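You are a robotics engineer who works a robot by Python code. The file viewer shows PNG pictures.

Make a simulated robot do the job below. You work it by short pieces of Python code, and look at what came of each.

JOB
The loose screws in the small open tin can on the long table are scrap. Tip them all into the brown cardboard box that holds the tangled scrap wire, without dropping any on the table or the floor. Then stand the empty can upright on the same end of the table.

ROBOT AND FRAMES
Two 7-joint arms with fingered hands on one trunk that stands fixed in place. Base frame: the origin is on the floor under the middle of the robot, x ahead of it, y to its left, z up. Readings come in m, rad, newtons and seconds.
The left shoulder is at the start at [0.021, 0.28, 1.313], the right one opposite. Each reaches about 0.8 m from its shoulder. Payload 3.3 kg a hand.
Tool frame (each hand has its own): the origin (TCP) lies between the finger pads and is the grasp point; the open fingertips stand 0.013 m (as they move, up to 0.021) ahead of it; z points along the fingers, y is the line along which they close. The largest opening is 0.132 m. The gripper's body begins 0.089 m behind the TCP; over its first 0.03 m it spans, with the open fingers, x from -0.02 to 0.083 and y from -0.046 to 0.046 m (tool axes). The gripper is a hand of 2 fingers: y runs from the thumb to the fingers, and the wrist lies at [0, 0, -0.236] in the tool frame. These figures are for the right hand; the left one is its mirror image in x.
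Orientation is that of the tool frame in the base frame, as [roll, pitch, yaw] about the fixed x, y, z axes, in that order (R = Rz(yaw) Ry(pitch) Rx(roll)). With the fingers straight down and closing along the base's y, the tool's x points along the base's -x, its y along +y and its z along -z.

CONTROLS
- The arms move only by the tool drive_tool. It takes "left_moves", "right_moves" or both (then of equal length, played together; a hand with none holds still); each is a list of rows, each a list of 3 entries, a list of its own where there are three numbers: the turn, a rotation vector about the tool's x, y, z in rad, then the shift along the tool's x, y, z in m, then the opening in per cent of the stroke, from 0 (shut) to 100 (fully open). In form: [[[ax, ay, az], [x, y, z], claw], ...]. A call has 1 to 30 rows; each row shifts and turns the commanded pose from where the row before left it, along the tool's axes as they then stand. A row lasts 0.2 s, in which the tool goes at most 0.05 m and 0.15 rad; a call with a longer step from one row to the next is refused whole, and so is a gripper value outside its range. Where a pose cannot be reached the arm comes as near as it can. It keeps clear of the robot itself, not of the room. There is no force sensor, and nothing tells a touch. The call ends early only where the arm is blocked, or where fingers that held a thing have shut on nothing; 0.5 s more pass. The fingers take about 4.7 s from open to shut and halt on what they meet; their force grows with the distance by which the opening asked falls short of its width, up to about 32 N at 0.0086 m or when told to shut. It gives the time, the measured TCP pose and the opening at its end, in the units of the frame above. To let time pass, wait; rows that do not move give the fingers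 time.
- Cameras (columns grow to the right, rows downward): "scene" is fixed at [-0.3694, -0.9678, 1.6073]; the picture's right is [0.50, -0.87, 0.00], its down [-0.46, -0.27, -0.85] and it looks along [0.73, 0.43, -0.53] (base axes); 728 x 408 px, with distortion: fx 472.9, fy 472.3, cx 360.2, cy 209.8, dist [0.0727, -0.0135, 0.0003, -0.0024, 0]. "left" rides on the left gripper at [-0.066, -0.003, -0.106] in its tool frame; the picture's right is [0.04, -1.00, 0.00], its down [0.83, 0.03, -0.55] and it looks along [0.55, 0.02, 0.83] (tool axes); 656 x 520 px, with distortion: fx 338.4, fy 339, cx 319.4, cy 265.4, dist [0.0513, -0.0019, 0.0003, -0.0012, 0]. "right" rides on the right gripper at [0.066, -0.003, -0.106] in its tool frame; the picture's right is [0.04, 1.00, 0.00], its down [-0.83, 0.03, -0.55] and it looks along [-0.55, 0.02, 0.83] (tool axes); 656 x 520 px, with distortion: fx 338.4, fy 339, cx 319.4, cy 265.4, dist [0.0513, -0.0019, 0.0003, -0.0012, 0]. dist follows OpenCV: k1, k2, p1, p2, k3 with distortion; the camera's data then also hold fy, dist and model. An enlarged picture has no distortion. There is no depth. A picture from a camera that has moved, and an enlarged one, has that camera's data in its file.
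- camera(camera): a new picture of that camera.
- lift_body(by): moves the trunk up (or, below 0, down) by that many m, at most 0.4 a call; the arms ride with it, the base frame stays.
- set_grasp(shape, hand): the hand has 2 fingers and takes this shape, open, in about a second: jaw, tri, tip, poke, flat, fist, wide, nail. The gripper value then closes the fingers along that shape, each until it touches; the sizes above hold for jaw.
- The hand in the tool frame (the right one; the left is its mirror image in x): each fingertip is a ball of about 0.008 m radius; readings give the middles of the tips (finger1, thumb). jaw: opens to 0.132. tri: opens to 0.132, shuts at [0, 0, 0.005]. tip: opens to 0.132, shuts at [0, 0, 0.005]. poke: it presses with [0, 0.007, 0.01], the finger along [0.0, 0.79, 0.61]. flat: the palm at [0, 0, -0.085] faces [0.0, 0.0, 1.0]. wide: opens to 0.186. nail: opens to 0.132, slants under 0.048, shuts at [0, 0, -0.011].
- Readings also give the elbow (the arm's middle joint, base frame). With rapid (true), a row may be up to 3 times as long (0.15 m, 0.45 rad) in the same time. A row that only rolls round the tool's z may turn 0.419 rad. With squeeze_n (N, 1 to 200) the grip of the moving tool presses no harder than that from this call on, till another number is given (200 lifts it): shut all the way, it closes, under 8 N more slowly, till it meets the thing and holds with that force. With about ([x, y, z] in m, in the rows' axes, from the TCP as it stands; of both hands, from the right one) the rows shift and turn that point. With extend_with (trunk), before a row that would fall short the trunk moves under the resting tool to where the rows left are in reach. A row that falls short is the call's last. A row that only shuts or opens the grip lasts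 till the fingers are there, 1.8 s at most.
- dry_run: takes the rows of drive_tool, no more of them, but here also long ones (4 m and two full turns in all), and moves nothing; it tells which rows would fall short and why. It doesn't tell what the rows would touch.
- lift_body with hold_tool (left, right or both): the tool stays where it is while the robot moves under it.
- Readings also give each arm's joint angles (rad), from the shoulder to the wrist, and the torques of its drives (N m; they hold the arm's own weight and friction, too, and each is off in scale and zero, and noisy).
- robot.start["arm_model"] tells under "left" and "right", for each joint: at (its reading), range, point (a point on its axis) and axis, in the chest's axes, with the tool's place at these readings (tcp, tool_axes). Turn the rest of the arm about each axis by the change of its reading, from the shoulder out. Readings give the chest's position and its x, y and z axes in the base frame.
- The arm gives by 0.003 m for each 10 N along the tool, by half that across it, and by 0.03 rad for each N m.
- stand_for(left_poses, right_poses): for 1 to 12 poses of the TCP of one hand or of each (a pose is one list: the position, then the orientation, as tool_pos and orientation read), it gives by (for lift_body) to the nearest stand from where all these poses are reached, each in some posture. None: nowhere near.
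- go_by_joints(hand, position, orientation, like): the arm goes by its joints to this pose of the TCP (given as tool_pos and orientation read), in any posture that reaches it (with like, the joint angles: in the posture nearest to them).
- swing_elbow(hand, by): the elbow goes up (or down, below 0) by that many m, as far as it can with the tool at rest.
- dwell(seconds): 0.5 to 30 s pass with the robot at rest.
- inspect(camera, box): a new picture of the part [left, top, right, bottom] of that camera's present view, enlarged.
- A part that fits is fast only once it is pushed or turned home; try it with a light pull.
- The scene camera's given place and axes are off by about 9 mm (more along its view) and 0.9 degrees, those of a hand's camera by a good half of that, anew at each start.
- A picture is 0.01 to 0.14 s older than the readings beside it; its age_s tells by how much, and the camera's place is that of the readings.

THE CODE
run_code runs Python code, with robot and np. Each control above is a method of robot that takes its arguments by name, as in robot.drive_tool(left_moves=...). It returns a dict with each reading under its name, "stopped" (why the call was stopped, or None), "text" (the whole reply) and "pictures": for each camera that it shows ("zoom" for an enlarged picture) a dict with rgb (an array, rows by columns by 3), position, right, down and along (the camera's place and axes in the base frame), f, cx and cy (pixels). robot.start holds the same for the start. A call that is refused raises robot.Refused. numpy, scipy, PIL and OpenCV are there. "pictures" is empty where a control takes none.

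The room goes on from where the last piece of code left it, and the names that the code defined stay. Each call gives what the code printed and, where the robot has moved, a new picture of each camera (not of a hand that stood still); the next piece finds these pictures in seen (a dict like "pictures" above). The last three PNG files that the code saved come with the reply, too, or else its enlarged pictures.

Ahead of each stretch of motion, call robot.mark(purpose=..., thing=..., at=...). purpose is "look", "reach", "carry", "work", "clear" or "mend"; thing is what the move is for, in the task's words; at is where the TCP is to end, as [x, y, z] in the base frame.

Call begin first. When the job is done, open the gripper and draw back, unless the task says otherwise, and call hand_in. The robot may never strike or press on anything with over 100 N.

Request:
begin()

```text
The code runs in /workdir/runs/start0.
time: 0.0
left_tool_pos: [0.2824, -0.0332, 1.3553]
left_orientation: [3.14, -0.002, 3.141]
left_gripper_width: 0.1318
left_shape: jaw
left_fingertips: [[-0.0001, 0.0736, 0.0047], [-0.0005, -0.0751, 0.0052]]
left_joint angles: [2.901, -0.337, -2.206, 1.164, -0.567, 1.559, -1.161]
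left_joint torques: [6.42, 8.56, -0.1, -4.71, 0.03, -0.04, -0.06]
left_elbow: [0.1035, 0.161, 1.5673]
right_tool_pos: [0.3235, -0.3765, 1.1745]
right_orientation: [-3.141, -0.001, 3.14]
right_gripper_width: 0.1323
right_shape: jaw
right_fingertips: [[-0.0003, 0.074, 0.0051], [-0.0005, -0.0736, 0.0052]]
right_joint angles: [-0.342, 2.44, 0.468, 2.051, -1.094, 0.67, 1.014]
right_joint torques: [6.25, 6.38, 3.42, -3.9, -0.02, 0.01, 0.0]
right_elbow: [0.1247, -0.4621, 1.5205]
trunk travel left (down, up): [-0.594, 0.167]
chest position: [0.0038, -0.0016, 1.3117]
chest axes: [[1.0, 0.0002, -0.0079], [-0.0002, 1.0, 0.0021], [0.0079, -0.0021, 1.0]]
at 0 s; pictures: scene, right, left
```

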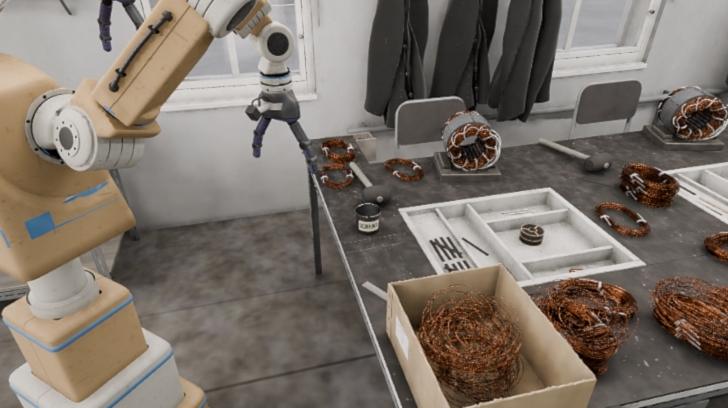

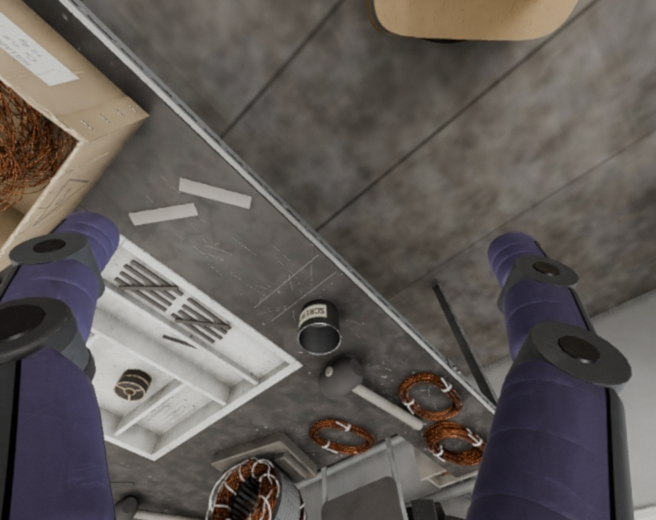

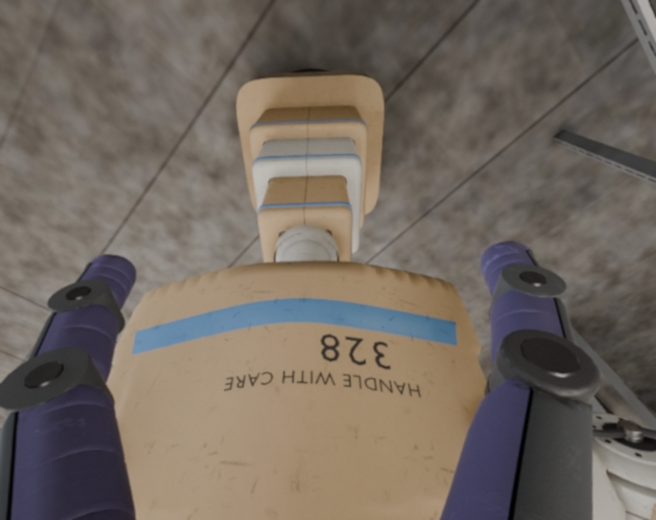

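```python
from PIL import Image
import cv2
s=robot.start
print(s.keys())
for k,p in s['pictures'].items():
    print(k,{a:b for a,b in p.items() if a!='rgb'})
print(s['arm_model'])
z1=robot.inspect(camera='scene',box=[330,185,410,245])
z2=robot.inspect(camera='right',box=[265,280,375,370])
z3=robot.inspect(camera='scene',box=[360,240,620,408])
for z in (z1,z2,z3):
    p=z['pictures']['zoom'];print(p['rgb'].shape,{a:b for a,b in p.items() if a!='rgb'})
```

```text
dict_keys(['stopped', 'text', 'time', 'left_tool_pos', 'left_orientation', 'left_gripper_width', 'left_shape', 'left_fingertips', 'left_joint angles', 'left_joint torques', 'left_elbow', 'right_tool_pos', 'right_orientation', 'right_gripper_width', 'right_shape', 'right_fingertips', 'right_joint angles', 'right_joint torques', 'right_elbow', 'trunk travel left (down, up)', 'chest position', 'chest axes', 'pictures', 'arm_model'])
scene {'position': array([-0.3694, -0.9678,  1.6073]), 'right': array([ 0.5011, -0.8654,  0.    ]), 'down': array([-0.4583, -0.2654, -0.8483]), 'along': array([ 0.7341,  0.4251, -0.5295]), 'f': 472.9, 'cx': 360.2, 'cy': 209.8, 'fy': 472.3, 'dist': array([ 0.0727, -0.0135,  0.0003, -0.0024,  0.    ]), 'model': 'radial', 'age_s': 0.056}
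right {'position': array([ 0.2581, -0.3792,  1.2786]), 'right': array([-4.020e-02,  9.992e-01, -6.000e-04]), 'down': array([0.8337, 0.0339, 0.5512]), 'along': array([ 0.5507,  0.0217, -0.8345]), 'f': 338.4, 'cx': 319.4, 'cy': 265.4, 'fy': 339.0, 'dist': array([ 0.0513, -0.0019,  0.0003, -0.0012,  0.    ]), 'model': 'radial', 'age_s': 0.045}
left {'position': array([ 0.3491, -0.035 ,  1.4619]), 'right': array([-0.0413, -0.9992,  0.    ]), 'down': array([-0.8325,  0.0344,  0.553 ]), 'along': array([-0.5525,  0.0229, -0.8332]), 'f': 338.4, 'cx': 319.4, 'cy': 265.4, 'fy': 339.0, 'dist': array([ 0.0513, -0.0019,  0.0003, -0.0012,  0.    ]), 'model': 'radial', 'age_s': 0.028}
{'left': {'at': [2.90091, -0.33755, -2.20627, 1.16396, -0.56706, 1.55928, -1.16152], 'range': [[-1.15192, 2.96706], [-0.40143, 2.56563], [-2.56563, 2.56563], [0.03491, 2.51327], [-1.46608, 1.46608], [-2.00713, 2.00713], [-3.00197, 3.00197]], 'point': [[0.0167, 0.2169, 0.0005], [0.0167, 0.2829, 0.0004], [0.0362, 0.2542, 0.0805], [0.0961, 0.1655, 0.2563], [0.2071, 0.0014, 0.2842], [0.272, -0.0267, 0.2841], [0.2725, -0.0269, 0.2291]], 'axis': [[0.0, -1.0, 0.0021], [-0.9718, 0.0005, 0.236], [-0.2226, 0.3293, -0.9176], [0.8284, 0.5601, 0.0], [-0.0011, 0.0016, -1.0], [0.398, 0.9174, 0.001], [-0.0095, 0.003, 1.0]], 'slides': [False, False, False, False, False, False, False], 'tcp': [0.2742, -0.0274, 0.0478], 'tool_axes': [[-1.0, 0.0, -0.0095], [0.0, 1.0, -0.003], [0.0095, -0.003, -1.0]]}, 'right': {'at': [-0.34243, 2.44067, 0.4674, 2.05041, -1.09415, 0.67038, 1.01421], 'range': [[-1.15192, 2.96706], [-0.40143, 2.56563], [-2.56563, 2.56563], [0.03491, 2.51327], [-1.46608, 1.46608], [-2.00713, 2.00713], [-3.00197, 3.00197]], 'point': [[0.0167, -0.2114, 0.0014], [0.0167, -0.2775, 0.0015], [0.039, -0.3337, 0.0646],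 [0.1175, -0.4551, 0.211], [0.2778, -0.3475, 0.1586], [0.3156, -0.3709, 0.1036], [0.3162, -0.3711, 0.0486]], 'axis': [[0.0, -1.0, 0.0021], [-0.9428, 0.0007, 0.3335], [0.2548, -0.6434, 0.7218], [-0.2328, 0.6837, 0.6916], [0.6592, -0.412, 0.6291], [0.5285, 0.8489, 0.0022], [0.0096, -0.0034, -0.9999]], 'slides': [False, False, False, False, False, False, False], 'tcp': [0.3179, -0.3718, -0.1328], 'tool_axes': [[-1.0, 0.0002, -0.0096], [0.0002, 1.0, -0.0034], [0.0096, -0.0034, -0.9999]]}}
(409, 728, 3) {'position': array([-0.3694, -0.9678,  1.6073]), 'right': array([ 0.5011, -0.8654,  0.    ]), 'down': array([-0.4583, -0.2654, -0.8483]), 'along': array([ 0.7341,  0.4251, -0.5295]), 'f': 3220.1, 'cx': 297.0, 'cy': 168.7, 'age_s': 0.056}
(521, 656, 3) {'position': array([ 0.2581, -0.3792,  1.2786]), 'right': array([-4.020e-02,  9.992e-01, -6.000e-04]), 'down': array([0.8337, 0.0339, 0.5512]), 'along': array([ 0.5507,  0.0217, -0.8345]), 'f': 1972.7, 'cx': 324.2, 'cy': -84.7, 'age_s': 0.045}
(409, 728, 3) {'position': array([-0.3694, -0.9678,  1.6073]), 'right': array([ 0.5011, -0.8654,  0.    ]), 'down': array([-0.4583, -0.2654, -0.8483]), 'along': array([ 0.7341,  0.4251, -0.5295]), 'f': 1161.8, 'cx': 50.2, 'cy': -73.1, 'age_s': 0.056}
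at 0 s; pictures: 002_zoom.png, 003_zoom.png, 004_zoom.png
```

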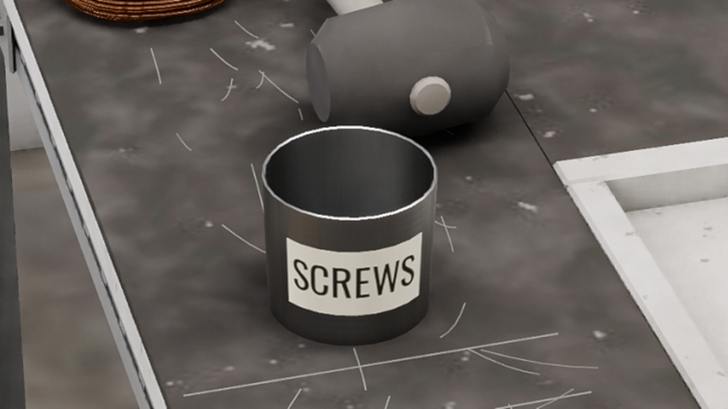

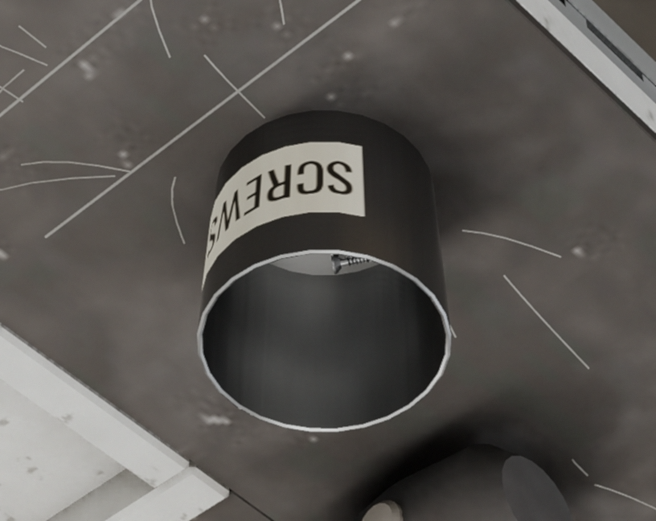

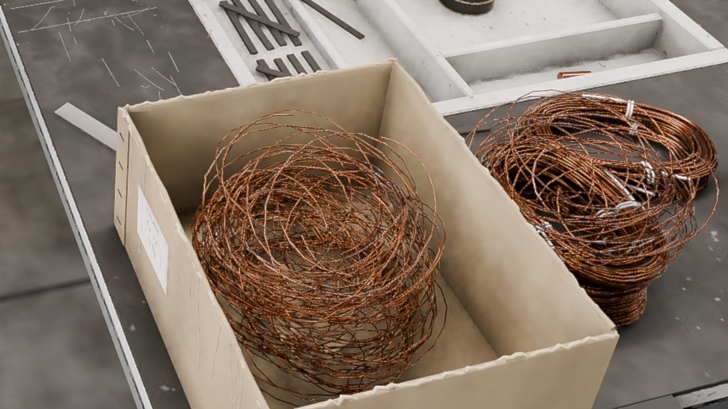

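```python
from scipy.spatial.transform import Rotation as Rot
from scipy.optimize import least_squares
np.set_printoptions(precision=4,suppress=True)
def ray(p,u,v):
    fy=p.get('fy',p['f'])
    if 'dist' in p and p['dist'] is not None:
        K=np.array([[p['f'],0,p['cx']],[0,fy,p['cy']],[0,0,1]])
        x,y=cv2.undistortPoints(np.array([[[u,v]]],float),K,np.array(p['dist'],float))[0,0]
    else:
        x,y=(u-p['cx'])/p['f'],(v-p['cy'])/fy
    d=x*p['right']+y*p['down']+p['along']
    return np.array(p['position']),d/np.linalg.norm(d)
def proj(p,X):
    X=np.atleast_2d(X)-p['position']
    C=np.stack([X@p['right'],X@p['down'],X@p['along']],1)
    fy=p.get('fy',p['f'])
    K=np.array([[p['f'],0,p['cx']],[0,fy,p['cy']],[0,0,1]])
    d=np.array(p['dist'],float) if 'dist' in p else np.zeros(5)
    return cv2.projectPoints(C,np.zeros(3),np.zeros(3),K,d)[0][:,0]
def tri(*rs):
    A=np.zeros((3,3));b=np.zeros(3)
    for o,d in rs:
        M=np.eye(3)-np.outer(d,d);A+=M;b+=M@o
    X=np.linalg.solve(A,b)
    return X,[np.linalg.norm(np.cross(X-o,d)) for o,d in rs]
def onz(p,u,v,z):
    o,d=ray(p,u,v);return o+d*(z-o[2])/d[2]
P1,P2,P3=[z['pictures']['zoom'] for z in (z1,z2,z3)]
S0=s['pictures']['scene'];R0=s['pictures']['right']
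print('rim',tri(ray(P1,350,172),ray(P2,325,340)))
print('tray corner',tri(ray(P1,556,162),ray(P2,229,492)))
print('scratch cross',tri(ray(P1,360,365),ray(P2,238,92)))
print('scratch end',tri(ray(P1,557,334),ray(P2,46,236)))
print('box corner',tri(ray(P3,120,108),ray(R0,78,139)))
print('box corner bottom',tri(ray(P3,116,228),ray(R0,148,116)))
z4=robot.inspect(camera='right',box=[0,0,270,270])
z5=robot.inspect(camera='scene',box=[290,120,470,240])
z6=robot.inspect(camera='scene',box=[350,255,450,355])
P4,P5,P6=[z['pictures']['zoom'] for z in (z4,z5,z6)]
```

```text
rim (array([ 0.7249, -0.361 ,  0.8231]), [np.float64(0.001637251485652956), np.float64(0.001637251485653119)])
tray corner (array([ 0.8811, -0.3926,  0.7541]), [np.float64(0.0017754070805175509), np.float64(0.001775407080517571)])
scratch cross (array([ 0.6787, -0.3926,  0.7546]), [np.float64(0.0017032983935718336), np.float64(0.0017032983935717702)])
scratch end (array([ 0.7462, -0.4597,  0.7548]), [np.float64(0.0011343773039004849), np.float64(0.0011343773039004573)])
box corner (array([ 0.3563, -0.6199,  0.9136]), [np.float64(0.00041454668133712996), np.float64(0.00041454668133723057)])
box corner bottom (array([ 0.362 , -0.6179,  0.7549]), [np.float64(0.0008179815600157664), np.float64(0.0008179815600156083)])
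at 0 s; pictures: 005_zoom.png, 006_zoom.png, 007_zoom.png
```

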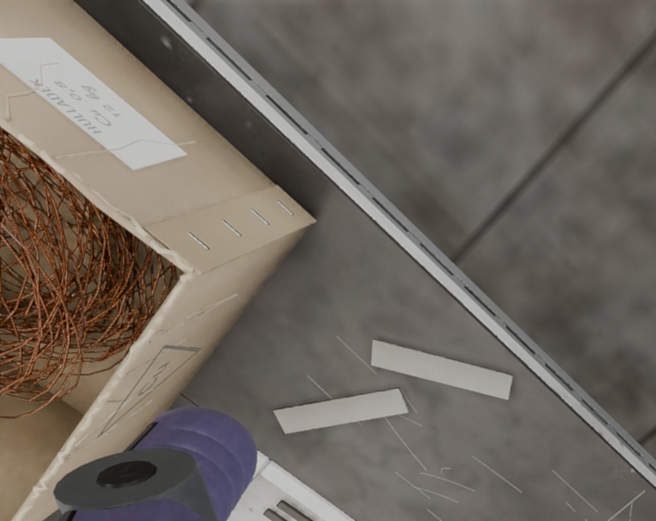

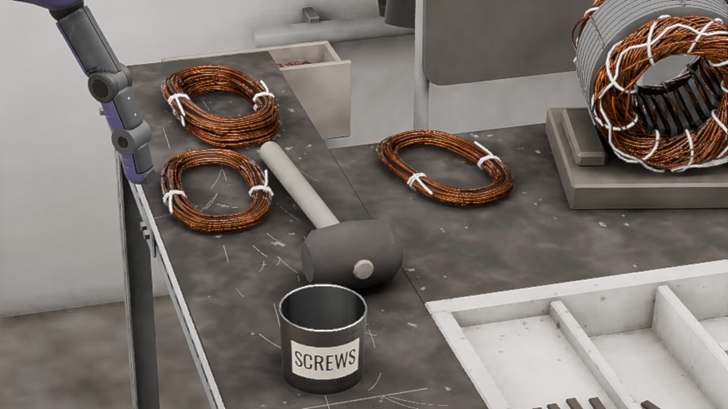

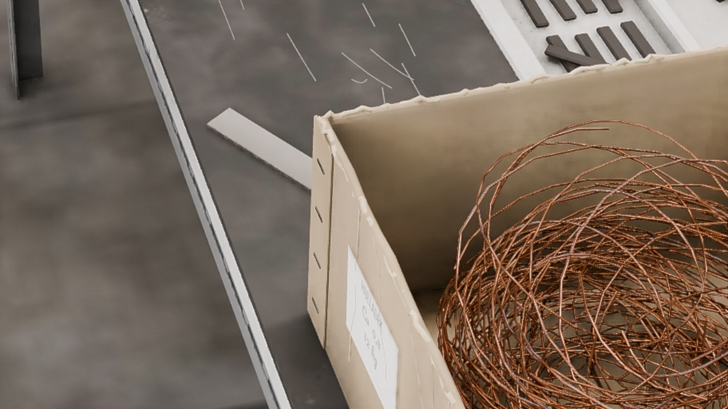

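```python
zt=0.755
for n,(u,v) in dict(A=(120,108),B=(394,60),C=(617,334),D_on_AD=(268,405),D_on_CD=(305,407)).items(): print(n,onz(P3,u,v,0.914))
print('rim L R',onz(P1,263,172,0.823),onz(P1,437,172,0.823),np.linalg.norm(onz(P1,263,172,0.823)-onz(P1,437,172,0.823)))
print(np.linalg.norm(onz(P2,198,340,0.823)-onz(P2,451,340,0.823)),onz(P2,325,251,0.823),onz(P2,325,431,0.823))
print('bottom front',onz(P1,350,344,zt),onz(P2,325,111,zt))
print('edge',onz(P4,165,0,zt),onz(P4,656,470,zt), onz(S0,311,142,zt))
print('hammer',tri(ray(P1,430,96),ray(P2,385,515)))
print('floor inner B',onz(P3,378,137,0.76),onz(P3,497,357,0.76))
for z in (0.76,0.8,0.85,0.88,0.9): print(z,onz(P3,320,220,z),onz(P3,195,230,z),onz(P3,443,250,z),onz(P3,350,395,z))
z7=robot.inspect(camera='scene',box=[400,275,560,408]);P7=z7['pictures']['zoom']
z8=robot.inspect(camera='right',box=[0,60,120,260]);P8=z8['pictures']['zoom']
```

```text
A [ 0.3564 -0.6202  0.914 ]
B [ 0.5487 -0.8145  0.914 ]
C [ 0.3165 -1.0434  0.914 ]
D_on_AD [ 0.1352 -0.8466  0.914 ]
D_on_CD [ 0.1463 -0.8688  0.914 ]
rim L R [ 0.7077 -0.3261  0.823 ] [ 0.7477 -0.3952  0.823 ] 0.07990752439985795
0.08162727242531607 [ 0.6841 -0.3621  0.823 ] [ 0.7653 -0.3588  0.823 ]
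bottom front [ 0.6927 -0.3809  0.755 ] [ 0.6834 -0.3621  0.755 ]
edge [ 0.2354 -0.6798  0.755 ] [ 0.5585 -0.3592  0.755 ] [1.1925 0.1869 0.755 ]
hammer (array([ 0.8543, -0.3336,  0.7874]), [np.float64(0.003227287070594205), np.float64(0.00322728707059439)])
floor inner B [ 0.614  -0.8029  0.76  ] [ 0.3911 -0.9738  0.76  ]
0.76 [ 0.468  -0.7887  0.76  ] [ 0.3946 -0.6879  0.76  ] [ 0.4897 -0.9028  0.76  ] [ 0.2907 -0.8756  0.76  ]
0.8 [ 0.4285 -0.7971  0.8   ] [ 0.3585 -0.7011  0.8   ] [ 0.4491 -0.9059  0.8   ] [ 0.2595 -0.8799  0.8   ]
0.85 [ 0.3791 -0.8077  0.85  ] [ 0.3134 -0.7177  0.85  ] [ 0.3984 -0.9097  0.85  ] [ 0.2206 -0.8854  0.85  ]
0.88 [ 0.3494 -0.8141  0.88  ] [ 0.2864 -0.7276  0.88  ] [ 0.368 -0.912  0.88 ] [ 0.1972 -0.8886  0.88  ]
0.9 [ 0.3297 -0.8183  0.9   ] [ 0.2684 -0.7342  0.9   ] [ 0.3477 -0.9136  0.9   ] [ 0.1816 -0.8908  0.9   ]
at 0 s; pictures: 008_zoom.png, 009_zoom.png
```

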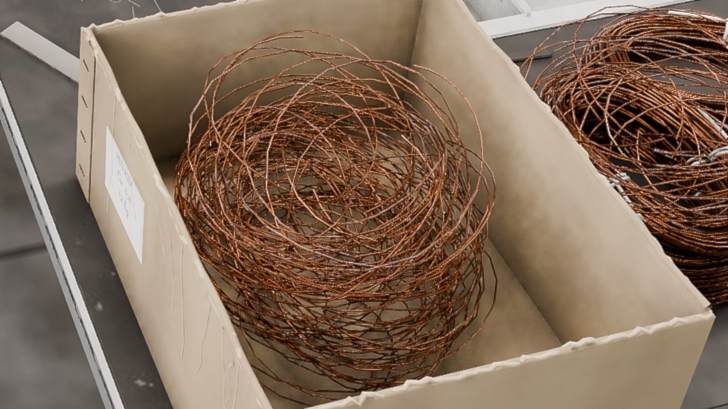

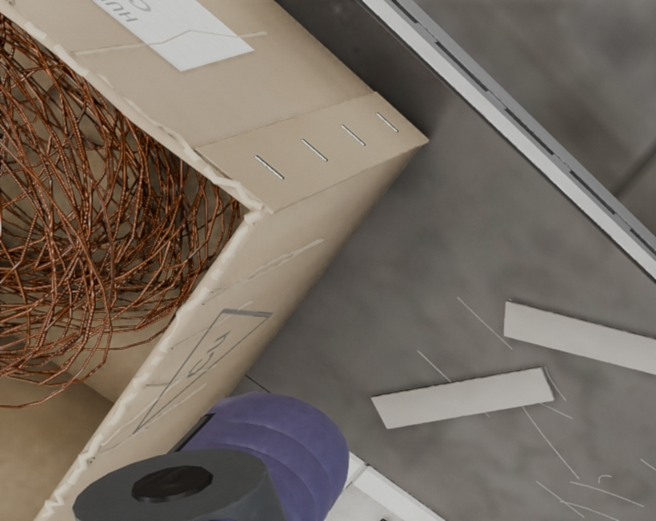

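```python
AM=s['arm_model']['right']
q0=np.array(AM['at']);RNG=np.array(AM['range']);PT=np.array(AM['point']);AX=np.array(AM['axis']);AX/=np.linalg.norm(AX,axis=1)[:,None]
T0=np.array(AM['tcp']);RT0=Rot.from_matrix(np.array(AM['tool_axes']).T).as_matrix()
def fk(q,cp,cR):
    R=np.eye(3);t=np.zeros(3);pts=[]
    for i in range(7):
        pts.append(R@PT[i]+t)
        Ri=Rot.from_rotvec(AX[i]*(q[i]-q0[i])).as_matrix()
        t=R@(PT[i]-Ri@PT[i])+t;R=R@Ri
    return cR@(R@T0+t)+cp,cR@R@RT0,np.array(pts)@cR.T+cp
def chest(r): return np.array(r['chest position']),np.array(r['chest axes']).T
cp,cR=chest(s)
print(fk(q0,cp,cR))
def Rtool(yaw,pitch,roll=0):
    y,p=np.radians([yaw,pitch])
    z=np.array([np.cos(y)*np.cos(p),np.sin(y)*np.cos(p),-np.sin(p)])
    x=np.array([np.cos(y)*np.sin(p),np.sin(y)*np.sin(p),np.cos(p)])
    return np.stack([x,np.cross(z,x),z],1)@Rot.from_euler('z',roll,degrees=True).as_matrix()
def rpy(R): return Rot.from_matrix(R).as_euler('xyz')
def pose(p,R): return [float(v) for v in list(p)+list(rpy(R))]
for pit in (20,30,40):
  for yaw in (-25,-8,10):
    g=pose([0.728,-0.361,0.795],Rtool(yaw,pit))
    r=robot.stand_for(right_poses=[g])
    print(pit,yaw,r['text'])
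```

```text
(array([ 0.3207, -0.3731,  1.1756]), array([[-1.    , -0.    ,  0.0017],
       [ 0.    ,  1.    , -0.0013],
       [-0.0017, -0.0013, -1.    ]]), array([[ 0.0206, -0.213 ,  1.3125],
       [ 0.0206, -0.2791,  1.3125],
       [ 0.0434, -0.3354,  1.3753],
       [ 0.1231, -0.4571,  1.5208],
       [ 0.2829, -0.3494,  1.4674],
       [ 0.3203, -0.3727,  1.412 ],
       [ 0.3205, -0.3727,  1.357 ]]))
20 -25 by: -0.5
20 -8 by: -0.4
20 10 by: -0.5
30 -25 by: -0.5
30 -8 by: -0.5
30 10 by: -0.5
40 -25 by: -0.4
40 -8 by: -0.4
40 10 by: -0.4
at 0 s; pictures: scene
```

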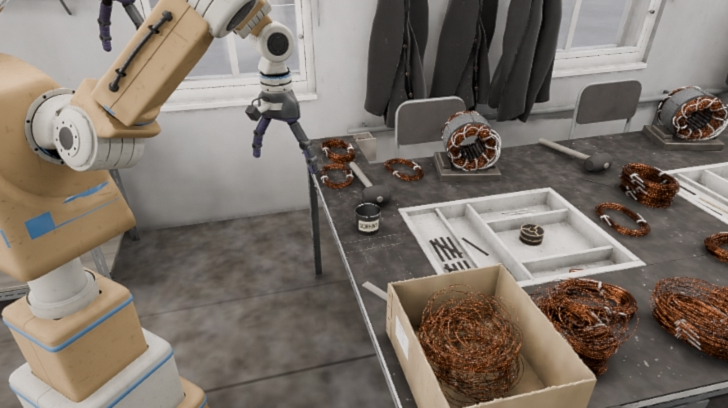

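```python
def ik(p,R,cp,cR,qi,w=0.003,qref=None,margin=0.03):
    qref=qi if qref is None else qref
    def f(q):
        a,B,_=fk(q,cp,cR)
        return np.r_[a-p,0.2*Rot.from_matrix(B@R.T).as_rotvec(),w*(q-qref)]
    lo,hi=RNG[:,0]+margin,RNG[:,1]-margin
    o=least_squares(f,np.clip(qi,lo+1e-6,hi-1e-6),bounds=(lo,hi))
    return o.x,np.linalg.norm(o.fun[:6])
for q4 in (0.035,0.2,0.4,0.6,0.8,1.0,1.5,2,2.5):
    q=q0.copy();q[3]=q4;_,_,pts=fk(q,cp,cR);print(q4,np.linalg.norm(pts[5]-pts[1]))
rng=np.random.default_rng(0)
for by in (-0.4,):
  c=cp+[0,0,by]
  for nm,p,R in (('g',np.array([0.728,-0.361,0.795]),Rtool(-8,30)),('p',np.array([0.337,-0.83,1.0]),Rtool(-60,25))):
    sols=[]
    for k in range(25):
        q,e=ik(p,R,c,cR,q0 if k==0 else rng.uniform(RNG[:,0],RNG[:,1]),w=0.001)
        if e<1e-3: sols.append(q)
    for q in sorted(sols,key=lambda q:q[2]): print(nm,by,q.round(2),fk(q,c,cR)[2][3].round(3))
```

```text
0.035 0.5263480631255637
0.2 0.5285062764471854
0.4 0.5264340350106109
0.6 0.519247337861052
0.8 0.507024123305442
1.0 0.4898978153140159
1.5 0.42700920673199344
2 0.3393478311853711
2.5 0.23432632911736542
g -0.4 [ 1.92  0.47 -2.21  1.03 -0.54 -0.23 -2.35] [ 0.28  -0.391  0.988]
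g -0.4 [ 1.73  0.55 -1.71  1.   -0.68 -0.4  -2.7 ] [ 0.281 -0.409  0.948]
g -0.4 [ 1.56  0.57 -1.33  0.98 -0.72 -0.56 -2.97] [ 0.281 -0.412  0.915]
g -0.4 [ 1.56  0.57 -1.33  0.98 -0.72 -0.56 -2.97] [ 0.281 -0.412  0.915]
g -0.4 [ 1.56  0.57 -1.32  0.98 -0.72 -0.56 -2.97] [ 0.281 -0.413  0.915]
g -0.4 [ 1.37  0.53 -0.88  0.99 -0.71 -0.75  2.97] [ 0.281 -0.406  0.875]
g -0.4 [ 1.24  0.46 -0.58  1.01 -0.63 -0.89  2.68] [ 0.281 -0.393  0.845]
g -0.4 [ 1.16  0.39 -0.41  1.04 -0.54 -0.97  2.48] [ 0.281 -0.38   0.827]
g -0.4 [ 1.05  0.17 -0.06  1.09 -0.11 -1.09  1.79] [ 0.283 -0.327  0.793]
g -0.4 [ 1.11 -0.09  0.28  1.06  0.44 -1.02  0.99] [ 0.293 -0.26   0.808]
g -0.4 [ 1.56 -0.36  1.33  0.99  0.71 -0.5  -0.14] [ 0.303 -0.203  0.915]
g -0.4 [ 1.77 -0.34  1.83  1.02  0.61 -0.3  -0.51] [ 0.301 -0.209  0.961]
g -0.4 [ 2.02 -0.16  2.54  1.08  0.3  -0.1  -1.07] [ 0.292 -0.249  1.016]
p -0.4 [ 2.94  1.37 -2.09  1.16 -1.35 -0.78 -2.86] [ 0.052 -0.56   0.99 ]
p -0.4 [-0.    2.54 -0.64  1.4  -0.45  0.05 -1.93] [ 0.045 -0.459  1.142]
p -0.4 [ 0.05  2.47 -0.55  1.39 -0.56  0.02 -2.02] [ 0.036 -0.471  1.133]
p -0.4 [ 1.49  1.27 -0.02  1.13 -1.4  -1.33  2.97] [ 0.11  -0.557  0.933]
p -0.4 [ 1.49  1.27 -0.02  1.13 -1.4  -1.33  2.97] [ 0.11  -0.557  0.933]
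p -0.4 [ 1.49  1.27 -0.02  1.13 -1.4  -1.33  2.97] [ 0.111 -0.557  0.933]
p -0.4 [ 1.33  0.96  0.07  1.25  1.11 -1.54  0.62] [ 0.188 -0.519  0.9  ]
p -0.4 [ 1.54  0.83  0.14  1.13  1.4  -1.33  0.16] [ 0.215 -0.497  0.934]
p -0.4 [ 1.24  0.98  0.14  1.32  0.88 -1.57  0.85] [ 0.179 -0.524  0.886]
p -0.4 [ 1.08  0.99  0.46  1.42 -0.14 -1.6   1.68] [ 0.163 -0.53   0.865]
p -0.4 [ 1.12  1.01  0.51  1.39 -0.53 -1.59  1.99] [ 0.159 -0.533  0.872]
p -0.4 [ 1.83  0.55  0.64  1.16  1.34 -0.75 -0.31] [ 0.248 -0.445  0.994]
p -0.4 [-0.1   1.79  0.88  1.16 -1.33 -0.73 -2.82] [ 0.047 -0.558  0.996]
p -0.4 [ 2.32  0.3   1.38  1.33  0.85 -0.13 -0.88] [ 0.216 -0.393  1.098]
p -0.4 [ 2.35  0.3   1.42  1.34  0.82 -0.11 -0.91] [ 0.212 -0.392  1.103]
p -0.4 [ 2.71  0.32  1.89  1.41  0.32  0.08 -1.33] [ 0.142 -0.397  1.151]
at 0 s; pictures: none, as the robot has not moved
```

```python
qd=np.array([1.05,0.17,-0.06,1.09,-0.11,-1.09,1.79])
Rg=Rtool(-7,25)
for x in (0.60,0.64,0.68,0.70,0.72,0.73,0.74,0.75,0.76,0.78):
    p=np.array([x,-0.361,0.792])
    r=robot.stand_for(right_poses=[pose(p,Rg)])
    out=[]
    for by in (-0.2,-0.3,-0.4,-0.5):
        q,e=ik(p,Rg,cp+[0,0,by],cR,qd,w=0.001);out.append((by,round(float(q[3]),2),round(float(e),3)))
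    print(x,r['text'],out)
poses=[pose([0.73,-0.361,0.792],Rg),pose([0.63,-0.349,0.84],Rg),pose([0.70,-0.37,0.88],Rg),pose([0.55,-0.62,1.0],Rtool(-33,25)),pose([0.337,-0.84,1.0],Rtool(-60,25)),pose([0.337,-0.84,1.0],Rtool(-60,20,-90)),pose([0.337,-0.84,1.0],Rtool(-60,12,-160))]
print(robot.stand_for(right_poses=poses)['text'])
for ps in poses:
    q,e=ik(np.array(ps[:3]),Rot.from_euler('xyz',ps[3:]).as_matrix(),cp+[0,0,-0.4],cR,qd,w=0.001)
    print(robot.stand_for(right_poses=[ps])['text'],q.round(2),round(e,4),fk(q,cp+[0,0,-0.4],cR)[2][3])
```

```text
0.6 by: -0.2 [(-0.2, 1.6, 0.0), (-0.3, 1.81, 0.0), (-0.4, 1.9, 0.0), (-0.5, 1.86, 0.0)]
0.64 by: -0.3 [(-0.2, 1.39, 0.0), (-0.3, 1.62, 0.0), (-0.4, 1.7, 0.0), (-0.5, 1.67, 0.0)]
0.68 by: -0.3 [(-0.2, 1.15, 0.0), (-0.3, 1.39, 0.0), (-0.4, 1.48, 0.0), (-0.5, 1.44, 0.0)]
0.7 by: -0.4 [(-0.2, 0.99, 0.0), (-0.3, 1.26, 0.0), (-0.4, 1.36, 0.0), (-0.5, 1.32, 0.0)]
0.72 by: -0.4 [(-0.2, 0.81, 0.0), (-0.3, 1.12, 0.0), (-0.4, 1.23, 0.0), (-0.5, 1.18, 0.0)]
0.73 by: -0.5 [(-0.2, 0.69, 0.0), (-0.3, 1.04, 0.0), (-0.4, 1.15, 0.0), (-0.5, 1.1, 0.0)]
0.74 by: -0.5 [(-0.2, 0.53, 0.0), (-0.3, 0.95, 0.0), (-0.4, 1.07, 0.0), (-0.5, 1.02, 0.0)]
0.75 by: -0.5 [(-0.2, 0.21, 0.002), (-0.3, 0.85, 0.0), (-0.4, 0.98, 0.0), (-0.5, 0.93, 0.0)]
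0.76 by: -0.5 [(-0.2, 0.2, 0.011), (-0.3, 0.73, 0.0), (-0.4, 0.89, 0.0), (-0.5, 0.82, 0.0)]
0.78 by: -0.5 [(-0.2, 0.2, 0.029), (-0.3, 0.27, 0.0), (-0.4, 0.63, 0.0), (-0.5, 0.53, 0.0)]
by: -0.4
by: -0.5 [ 0.98  0.18 -0.05  1.15 -0.11 -0.99  1.79] 0.0 [ 0.274  -0.3298  0.7753]
by: -0.2 [ 0.8   0.11  0.09  1.76 -0.17 -1.43  1.74] 0.0 [ 0.2473 -0.3141  0.731 ]
by: -0.3 [ 1.08  0.17  0.05  1.32 -0.19 -1.27  1.76] 0.0 [ 0.2866 -0.3285  0.8011]
by: -0.1 [ 1.26  0.55  0.2   1.46 -0.14 -1.62  1.68] 0.0 [ 0.2622 -0.4362  0.8621]
by: -0.1 [ 1.11  1.01  0.44  1.37 -0.11 -1.57  1.64] 0.0 [ 0.1623 -0.5314  0.8694]
by: -0.1 [ 1.1   1.26  0.32  1.28 -1.19 -1.29  1.23] 0.0 [ 0.1041 -0.5592  0.8998]
by: -0.1 [ 0.44  1.35  0.68  1.47 -1.   -1.11  0.12] 0.0 [ 0.0603 -0.5671  0.8794]
at 0 s; pictures: scene
```

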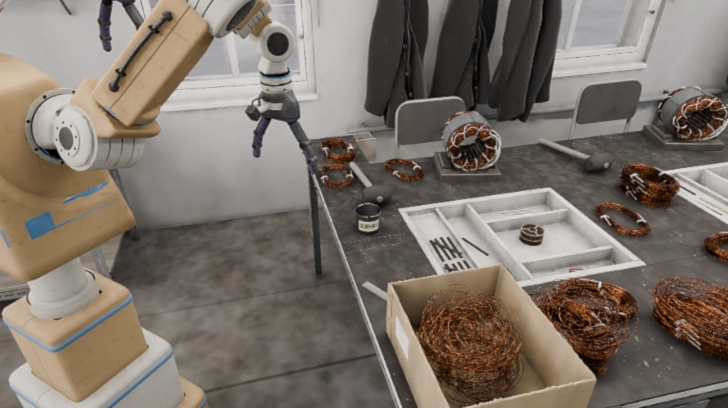

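```python
can=np.array([0.725,-0.361])
pg=np.array([0.728,-0.3614,0.792]);ppre=pg-0.11*Rg[:,2]
ptop=ppre+[0,0,0.4];print(ptop)
for q3 in (-0.6,0.0,0.4,1.0):
    qi=qd.copy();qi[2]=q3
    q,e=ik(ptop,Rg,cp,cR,qi,w=0.001*np.array([.3,.3,5,.3,.3,.3,.3]))
    path=np.array([fk(q0+(q-q0)*t,cp,cR)[0] for t in np.linspace(0,1,9)])
    print(q.round(2),e,np.linalg.norm(np.diff(path,axis=0),axis=1).sum());print(path.round(2).tolist())
def cur(r): return np.array(r['right_tool_pos']),Rot.from_euler('xyz',r['right_orientation']).as_matrix()
def rows_from(p,R,wps):
    rows=[]
    for p2,R2,c in wps:
        rows.append([Rot.from_matrix(R.T@R2).as_rotvec().tolist(),(R.T@(p2-p)).tolist(),float(c)]);p,R=p2,R2
    return rows
p,R=cur(s)
for sg in (1,-1):
    wps=[(p+(ptop-p)*t,Rtool(-7*t,90-65*t,sg*180*(1-t)),100) for t in np.linspace(0,1,26)[1:]]
    print(robot.dry_run(right_moves=rows_from(p,R,wps))['text'])
```

```text
[ 0.629  -0.3493  1.2385]
[ 0.85  0.01 -0.02  1.73  0.71 -1.41  0.94] 0.00023726373811286248 0.8261369558132463
[[0.32, -0.37, 1.18], [0.42, -0.37, 1.22], [0.49, -0.39, 1.29], [0.53, -0.45, 1.38], [0.53, -0.53, 1.42], [0.54, -0.59, 1.4], [0.56, -0.6, 1.33], [0.6, -0.51, 1.26], [0.63, -0.35, 1.24]]
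[ 0.81  0.07  0.02  1.76  0.29 -1.43  1.34] 7.847195420021832e-06 0.6851984998121097
[[0.32, -0.37, 1.18], [0.41, -0.38, 1.21], [0.48, -0.41, 1.27], [0.52, -0.46, 1.33], [0.54, -0.52, 1.36], [0.55, -0.56, 1.35], [0.58, -0.56, 1.31], [0.61, -0.49, 1.26], [0.63, -0.35, 1.24]]
[ 0.83  0.18  0.14  1.74 -0.66 -1.41  2.19] 0.00010420640704253856 0.5267956675478935
[[0.32, -0.37, 1.18], [0.39, -0.4, 1.2], [0.45, -0.44, 1.24], [0.49, -0.49, 1.27], [0.52, -0.52, 1.28], [0.55, -0.54, 1.27], [0.58, -0.52, 1.25], [0.61, -0.45, 1.23], [0.63, -0.35, 1.24]]
[ 0.84  0.18  0.14  1.73 -0.67 -1.41  2.21] 0.00034080122634457335 0.5262175582273725
[[0.32, -0.37, 1.18], [0.39, -0.4, 1.2], [0.45, -0.44, 1.24], [0.49, -0.49, 1.26], [0.52, -0.53, 1.27], [0.55, -0.54, 1.26], [0.58, -0.52, 1.25], [0.61, -0.45, 1.23], [0.63, -0.35, 1.24]]
every row is in reach
right fingertips at the last pose, as now bent (base frame): [[0.624, -0.422, 1.238], [0.641, -0.275, 1.238]]
right hand would fall short: row 17, 18, 19, 20, 21, 22, 23, 24, 25 (row 17: joint 1, 5, 7 at its end (1 is at the shoulder); short by 0.01 m and 0.105 rad; another posture of the arm reaches the last pose; with extend_with the robot looks for a place from which the rows are in reach)
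right fingertips at the last pose, as now bent (base frame): [[0.624, -0.422, 1.238], [0.642, -0.275, 1.238]]
at 0 s; pictures: scene
```

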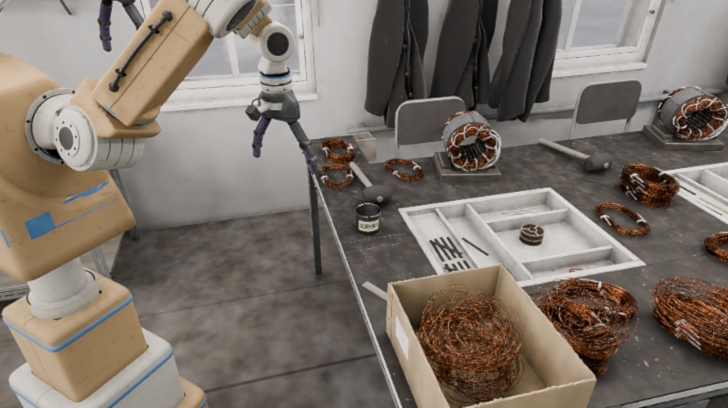

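```python
def show(r):
    print(r['stopped'],'t',r['time'],r['right_tool_pos'],r['right_orientation'],'w',r['right_gripper_width'],'q',r['right_joint angles'],'elb',r['right_elbow'],'chest',r['chest position'],'tq',r['right_joint torques'])
robot.mark(purpose='reach',thing='tin can of screws',at=[float(v) for v in ppre])
r=robot.go_by_joints(hand='right',position=ptop.tolist(),orientation=rpy(Rg).tolist(),like=[0.81,0.14,0.1,1.76,-0.3,-1.43,1.86])
show(r)
if r['stopped'] is None and np.linalg.norm(np.array(r['right_tool_pos'])-ptop)<0.01:
    r=robot.lift_body(by=-0.38);print(r['text'])
```

```text
Traceback (most recent call last):
  File "code8", line 5, in <module>
    r=robot.go_by_joints(hand='right',position=ptop.tolist(),orientation=rpy(Rg).tolist(),like=[0.81,0.14,0.1,1.76,-0.3,-1.43,1.86])
Refused: it found no way there; nothing moved
at 0 s; pictures: scene
```

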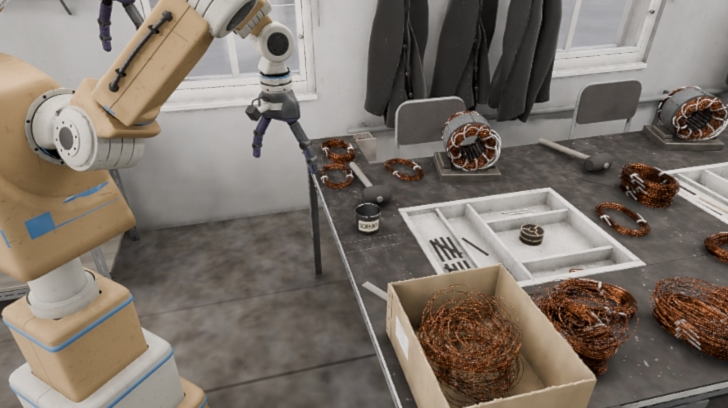

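```python
def dev(qa,qb,c=cp):
    path=np.array([fk(qa+(qb-qa)*t,c,cR)[0] for t in np.linspace(0,1,41)])
    a,b=path[0],path[-1];u=(b-a)/np.linalg.norm(b-a)
    tt=np.clip((path-a)@u,0,np.linalg.norm(b-a))
    return np.linalg.norm(path-a-np.outer(tt,u),axis=1).max(),min(a[2],b[2])-path[:,2].min(),np.linalg.norm(np.diff(path,axis=0),axis=1).sum()
for q5 in (-0.3,-0.5,-0.7,-0.9,-1.1,-1.3):
    qi=np.array([0.81,0.14,0.1,1.76,q5,-1.43,1.56-q5])
    q,e=ik(ptop,Rg,cp,cR,qi,w=0.001*np.array([.1,.1,.1,.1,10,.1,.1]))
    print(q.round(2),round(e,4),np.round(dev(q0,q),3))
up=np.array([0,0,0.38])
def seg(pa,pb,aa,ab,n,c=100):
    pa,pb,aa,ab=map(lambda v:np.array(v,float),(pa,pb,aa,ab))
    return [(pa+(pb-pa)*t,Rtool(*(aa+(ab-aa)*t)),c) for t in np.linspace(0,1,n+1)[1:]]
pb=np.array([0.337,-0.84,1.0])
for roll in (160,-160):
    wps=seg(p,ptop,(0,90,180),(-7,25,0),8)+seg(ptop,pg+up,(-7,25,0),(-7,25,0),3)+seg(pg+up,[0.62,-0.5,1.0]+up,(-7,25,0),(-20,25,0),3)+seg([0.62,-0.5,1.0]+up,pb+up,(-20,25,0),(-60,25,0),5)+seg(pb+up,pb+up,(-60,25,0),(-60,12,roll),8)
    print(roll,robot.dry_run(right_moves=rows_from(p,R,wps))['text'])
```

```text
[ 0.8   0.13  0.11  1.76 -0.3  -1.43  1.86] 0.0 [0.201 0.    0.568]
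[ 0.82  0.15  0.13  1.75 -0.5  -1.42  2.04] 0.0 [0.192 0.    0.544]
[ 0.84  0.19  0.13  1.73 -0.7  -1.41  2.24] 0.0 [0.187 0.    0.528]
[ 0.87  0.24  0.12  1.71 -0.9  -1.38  2.46] 0.0 [0.185 0.    0.519]
[ 0.92  0.33  0.03  1.67 -1.1  -1.33  2.75] 0.0 [0.185 0.    0.517]
[ 0.97  0.43 -0.09  1.65 -1.2  -1.25  2.97] 0.0002 [0.186 0.    0.52 ]
160 right hand would fall short: row 11 (row 11: joint 1, 2 at its end (1 is at the shoulder); short by 0.032 m and 0.0 rad; another posture of the arm reaches the last pose; with extend_with the robot looks for a place from which the rows are in reach)
right fingertips at the last pose, as now bent (base frame): [[0.397, -0.804, 1.355], [0.282, -0.882, 1.405]]
-160 right hand would fall short: row 11, 23, 24, 25, 26, 27 (row 11: joint 1, 2 at its end (1 is at the shoulder); short by 0.032 m and 0.0 rad; another posture of the arm reaches the last pose; with extend_with the robot looks for a place from which the rows are in reach)
right fingertips at the last pose, as now bent (base frame): [[0.402, -0.813, 1.405], [0.277, -0.873, 1.355]]
at 0 s; pictures: scene
```

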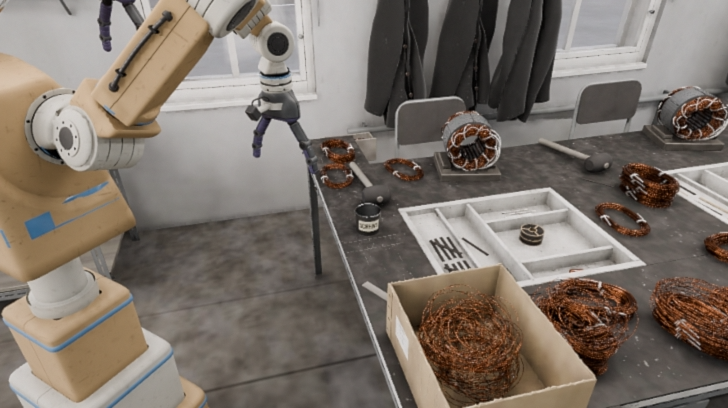

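```python
robot.mark(purpose='reach',thing='tin can of screws',at=[float(v) for v in ptop-up])
r=None
for like in ([0.83,0.17,0.13,1.74,-0.6,-1.42,2.14],[0.86,0.22,0.12,1.72,-0.82,-1.39,2.37]):
    try:
        r=robot.go_by_joints(hand='right',position=ptop.tolist(),orientation=rpy(Rg).tolist(),like=like);break
    except robot.Refused as e: print(e)
if r is not None:
    show(r)
    if r['stopped'] is None and np.linalg.norm(np.array(r['right_tool_pos'])-ptop)<0.01:
        r=robot.lift_body(by=-0.38);print(r['text'])
```

```text
it found no way there; nothing moved
it found no way there; nothing moved
at 0 s; pictures: scene
```

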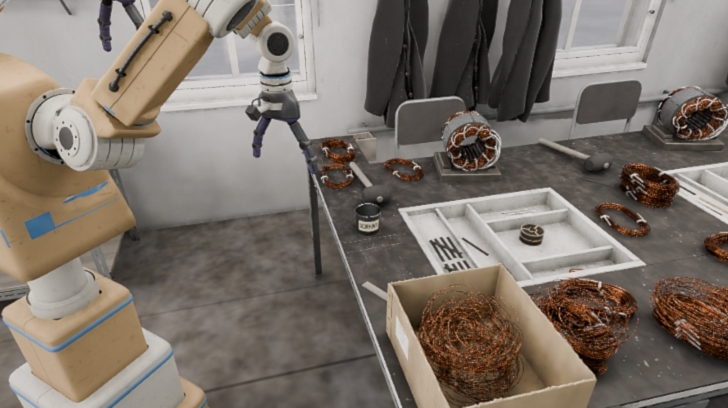

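```python
cands=[]
for (pp,yaw) in (([0.61,-0.38,0.86],0),([0.60,-0.40,0.87],-5),([0.59,-0.42,0.87],-10),([0.59,-0.42,0.87],5),([0.58,-0.45,0.88],-15),([0.58,-0.45,0.88],0)):
  for q5 in (-0.3,-0.7):
    P=np.array(pp)+up
    qi=np.array([0.81,0.14,0.1,1.76,q5,-1.43,1.56-q5])
    q,e=ik(P,Rtool(yaw,25),cp,cR,qi,w=0.001*np.array([.1,.1,.1,.1,10,.1,.1]))
    pts=fk(q,cp-up,cR)[2]
    print(pp,yaw,q.round(2),round(e,4),np.round(dev(q0,q),3),pts[3].round(2),pts[5].round(2))
    cands.append((P,yaw,q))
```

```text
[0.61, -0.38, 0.86] 0 [ 0.89 -0.14  0.56  1.81 -0.3  -1.52  1.29] 0.0 [0.272 0.    0.765] [ 0.26 -0.25  0.77] [ 0.4  -0.38  0.96]
[0.61, -0.38, 0.86] 0 [ 0.92 -0.13  0.66  1.78 -0.7  -1.52  1.6 ] 0.0 [0.253 0.    0.696] [ 0.27 -0.26  0.77] [ 0.4  -0.38  0.96]
[0.6, -0.4, 0.87] -5 [ 0.86 -0.05  0.48  1.85 -0.3  -1.54  1.43] 0.0 [0.238 0.    0.698] [ 0.26 -0.28  0.76] [ 0.39 -0.38  0.97]
[0.6, -0.4, 0.87] -5 [ 0.9  -0.06  0.59  1.82 -0.7  -1.54  1.73] 0.0 [0.223 0.    0.639] [ 0.26 -0.28  0.77] [ 0.39 -0.38  0.97]
[0.59, -0.42, 0.87] -10 [ 0.81  0.04  0.41  1.88 -0.3  -1.54  1.57] 0.0 [0.206 0.    0.638] [ 0.25 -0.3   0.75] [ 0.38 -0.38  0.97]
[0.59, -0.42, 0.87] -10 [ 0.86  0.02  0.52  1.86 -0.7  -1.54  1.86] 0.0 [0.192 0.    0.583] [ 0.26 -0.3   0.76] [ 0.38 -0.38  0.97]
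[0.59, -0.42, 0.87] 5 [ 1.08 -0.2   0.89  1.8  -0.3  -1.68  0.93] 0.0 [0.357 0.    1.024] [ 0.28 -0.24  0.81] [ 0.38 -0.44  0.97]
[0.59, -0.42, 0.87] 5 [ 1.15 -0.21  1.05  1.77 -0.7  -1.69  1.18] 0.0 [0.352 0.    0.987] [ 0.29 -0.24  0.83] [ 0.38 -0.44  0.97]
[0.58, -0.45, 0.88] -15 [ 0.82  0.13  0.37  1.89 -0.3  -1.56  1.67] 0.0 [0.184 0.    0.621] [ 0.25 -0.33  0.75] [ 0.37 -0.39  0.98]
[0.58, -0.45, 0.88] -15 [ 0.86  0.11  0.49  1.86 -0.7  -1.57  1.94] 0.0 [0.172 0.    0.569] [ 0.25 -0.32  0.76] [ 0.37 -0.39  0.98]
[0.58, -0.45, 0.88] 0 [ 1.07 -0.13  0.85  1.82 -0.3  -1.68  1.02] 0.0 [0.329 0.    0.982] [ 0.28 -0.26  0.81] [ 0.37 -0.45  0.98]
[0.58, -0.45, 0.88] 0 [ 1.14 -0.15  1.    1.79 -0.7  -1.69  1.26] 0.0 [0.324 0.    0.944] [ 0.29 -0.26  0.82] [ 0.37 -0.45  0.98]
at 0 s; pictures: none, as the robot has not moved
```

```python
cands=[]
for (pp,yaw) in (([0.625,-0.335,0.86],-15),([0.62,-0.36,0.86],-15),([0.625,-0.325,0.86],-20),([0.62,-0.36,0.86],-20),([0.60,-0.38,0.87],-20),([0.62,-0.34,0.86],-25)):
  for q5 in (0.0,-0.3,-0.7):
    P=np.array(pp)+up
    qi=np.array([0.81,0.3,0.0,1.76,q5,-1.43,1.76-q5])
    q,e=ik(P,Rtool(yaw,25),cp,cR,qi,w=0.001*np.array([.1,.1,.1,.1,10,.1,.1]))
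    pts=fk(q,cp-up,cR)[2]
    print(len(cands),pp,yaw,q.round(2),round(e,4),np.round(dev(q0,q),3),pts[3].round(2),pts[5].round(2))
    cands.append((P,yaw,q))
```

```text
0 [0.625, -0.335, 0.86] -15 [ 0.86  0.33 -0.31  1.77  0.   -1.49  2.07] 0.0 [0.194 0.    0.543] [ 0.25 -0.37  0.77] [ 0.42 -0.28  0.96]
1 [0.625, -0.335, 0.86] -15 [ 0.87  0.34 -0.25  1.77 -0.3  -1.49  2.31] 0.0 [0.187 0.    0.522] [ 0.25 -0.37  0.77] [ 0.42 -0.28  0.96]
2 [0.625, -0.335, 0.86] -15 [ 0.91  0.34 -0.19  1.73 -0.7  -1.49  2.64] 0.0 [0.188 0.    0.52 ] [ 0.25 -0.37  0.78] [ 0.42 -0.28  0.96]
3 [0.62, -0.36, 0.86] -15 [ 0.81  0.31 -0.19  1.79  0.   -1.48  1.96] 0.0 [0.187 0.    0.543] [ 0.24 -0.36  0.76] [ 0.41 -0.3   0.96]
4 [0.62, -0.36, 0.86] -15 [ 0.82  0.32 -0.13  1.79 -0.3  -1.48  2.2 ] 0.0 [0.176 0.    0.512] [ 0.24 -0.37  0.76] [ 0.41 -0.3   0.96]
5 [0.62, -0.36, 0.86] -15 [ 0.86  0.33 -0.07  1.76 -0.7  -1.47  2.54] 0.0 [0.175 0.    0.499] [ 0.25 -0.37  0.77] [ 0.41 -0.3   0.96]
6 [0.625, -0.325, 0.86] -20 [ 0.95  0.41 -0.52  1.74  0.   -1.56  2.31] 0.0 [0.202 0.    0.547] [ 0.26 -0.38  0.79] [ 0.42 -0.25  0.96]
7 [0.625, -0.325, 0.86] -20 [ 0.95  0.4  -0.44  1.73 -0.3  -1.56  2.53] 0.0 [0.198 0.    0.538] [ 0.26 -0.38  0.79] [ 0.42 -0.25  0.96]
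8 [0.625, -0.325, 0.86] -20 [ 0.98  0.37 -0.36  1.7  -0.7  -1.56  2.83] 0.0 [0.203 0.    0.547] [ 0.26 -0.38  0.8 ] [ 0.42 -0.25  0.96]
9 [0.62, -0.36, 0.86] -20 [ 0.88  0.41 -0.37  1.77  0.   -1.53  2.18] 0.0 [0.184 0.    0.53 ] [ 0.24 -0.39  0.78] [ 0.42 -0.29  0.96]
10 [0.62, -0.36, 0.86] -20 [ 0.88  0.41 -0.3   1.76 -0.3  -1.53  2.41] 0.0 [0.179 0.    0.511] [ 0.25 -0.39  0.78] [ 0.42 -0.29  0.96]
11 [0.62, -0.36, 0.86] -20 [ 0.92  0.4  -0.23  1.73 -0.7  -1.52  2.72] 0.0 [0.183 0.    0.511] [ 0.25 -0.39  0.79] [ 0.42 -0.29  0.96]
12 [0.6, -0.38, 0.87] -20 [ 0.83  0.4  -0.25  1.86  0.   -1.57  2.07] 0.0 [0.169 0.    0.513] [ 0.24 -0.39  0.77] [ 0.4  -0.31  0.97]
13 [0.6, -0.38, 0.87] -20 [ 0.83  0.37 -0.15  1.85 -0.3  -1.58  2.27] 0.0 [0.162 0.    0.487] [ 0.24 -0.38  0.77] [ 0.4  -0.31  0.97]
14 [0.6, -0.38, 0.87] -20 [ 0.86  0.33 -0.04  1.83 -0.7  -1.58  2.55] 0.0 [0.164 0.    0.477] [ 0.25 -0.37  0.77] [ 0.4  -0.31  0.97]
15 [0.62, -0.34, 0.86] -25 [ 1.    0.46 -0.61  1.73  0.   -1.61  2.42] 0.0 [0.201 0.    0.546] [ 0.26 -0.39  0.81] [ 0.43 -0.25  0.96]
16 [0.62, -0.34, 0.86] -25 [ 0.99  0.44 -0.52  1.72 -0.3  -1.61  2.62] 0.0 [0.199 0.    0.539] [ 0.26 -0.39  0.8 ] [ 0.43 -0.25  0.96]
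17 [0.62, -0.34, 0.86] -25 [ 1.01  0.4  -0.41  1.69 -0.7  -1.62  2.91] 0.0 [0.206 0.    0.55 ] [ 0.26 -0.38  0.81] [ 0.43 -0.25  0.96]
at 0 s; pictures: none, as the robot has not moved
```

```python
r=None
for i in (4,13):
    P,yaw,q=cands[i]
    robot.mark(purpose='reach',thing='tin can of screws',at=[float(v) for v in P-up])
    try:
        r=robot.go_by_joints(hand='right',position=P.tolist(),orientation=rpy(Rtool(yaw,25)).tolist(),like=q.tolist());print('took',i);break
    except robot.Refused as e: print(i,e)
if r is not None:
    show(r)
    if r['stopped'] is None and np.linalg.norm(np.array(r['right_tool_pos'])-P)<0.01:
        r=robot.lift_body(by=-0.38);print(r['text'])
```

```text
took 4
None t 5.0 [0.6204, -0.3594, 1.2389] [-3.137, -1.132, -0.263] w 0.1324 q [2.18, 0.675, -2.155, 1.751, -0.946, -0.663, -1.937] elb [0.2293, -0.4445, 1.4373] chest [0.0061, -0.0023, 1.3128] tq [10.47, -3.49, 5.1, -3.16, 0.52, -0.88, 0.06]
time: 10.2
left_tool_pos: [0.3103, -0.0329, 0.9422]
left_orientation: [-3.14, -0.12, 3.139]
left_gripper_width: 0.1318
left_shape: jaw
left_fingertips: [[-0.0001, 0.0736, 0.0047], [-0.0005, -0.0751, 0.0052]]
left_joint angles: [2.974, -0.298, -2.19, 1.229, -0.426, 1.534, -1.016]
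left_joint torques: [7.22, 7.57, 0.48, -4.48, 0.08, 0.01, -0.04]
left_elbow: [0.1623, 0.1732, 1.1809]
right_tool_pos: [0.6193, -0.3586, 0.8618]
right_orientation: [-3.139, -1.13, -0.265]
right_gripper_width: 0.1324
right_shape: jaw
right_fingertips: [[-0.0003, 0.074, 0.0051], [-0.0005, -0.0736, 0.0052]]
right_joint angles: [2.049, 0.824, -1.581, 1.885, -1.351, -0.827, -1.957]
right_joint torques: [9.4, -2.35, 5.21, -1.56, 0.68, -1.04, -0.03]
right_elbow: [0.2647, -0.4751, 0.9956]
trunk travel left (down, up): [-0.214, 0.547]
chest position: [0.0396, -0.0006, 0.9332]
chest axes: [[0.9838, 0.0003, -0.1791], [0.0, 1.0, 0.0019], [0.1791, -0.0018, 0.9838]]
the left hand was carried 0.029 m aside
at 10 s; pictures: scene, right, left
```

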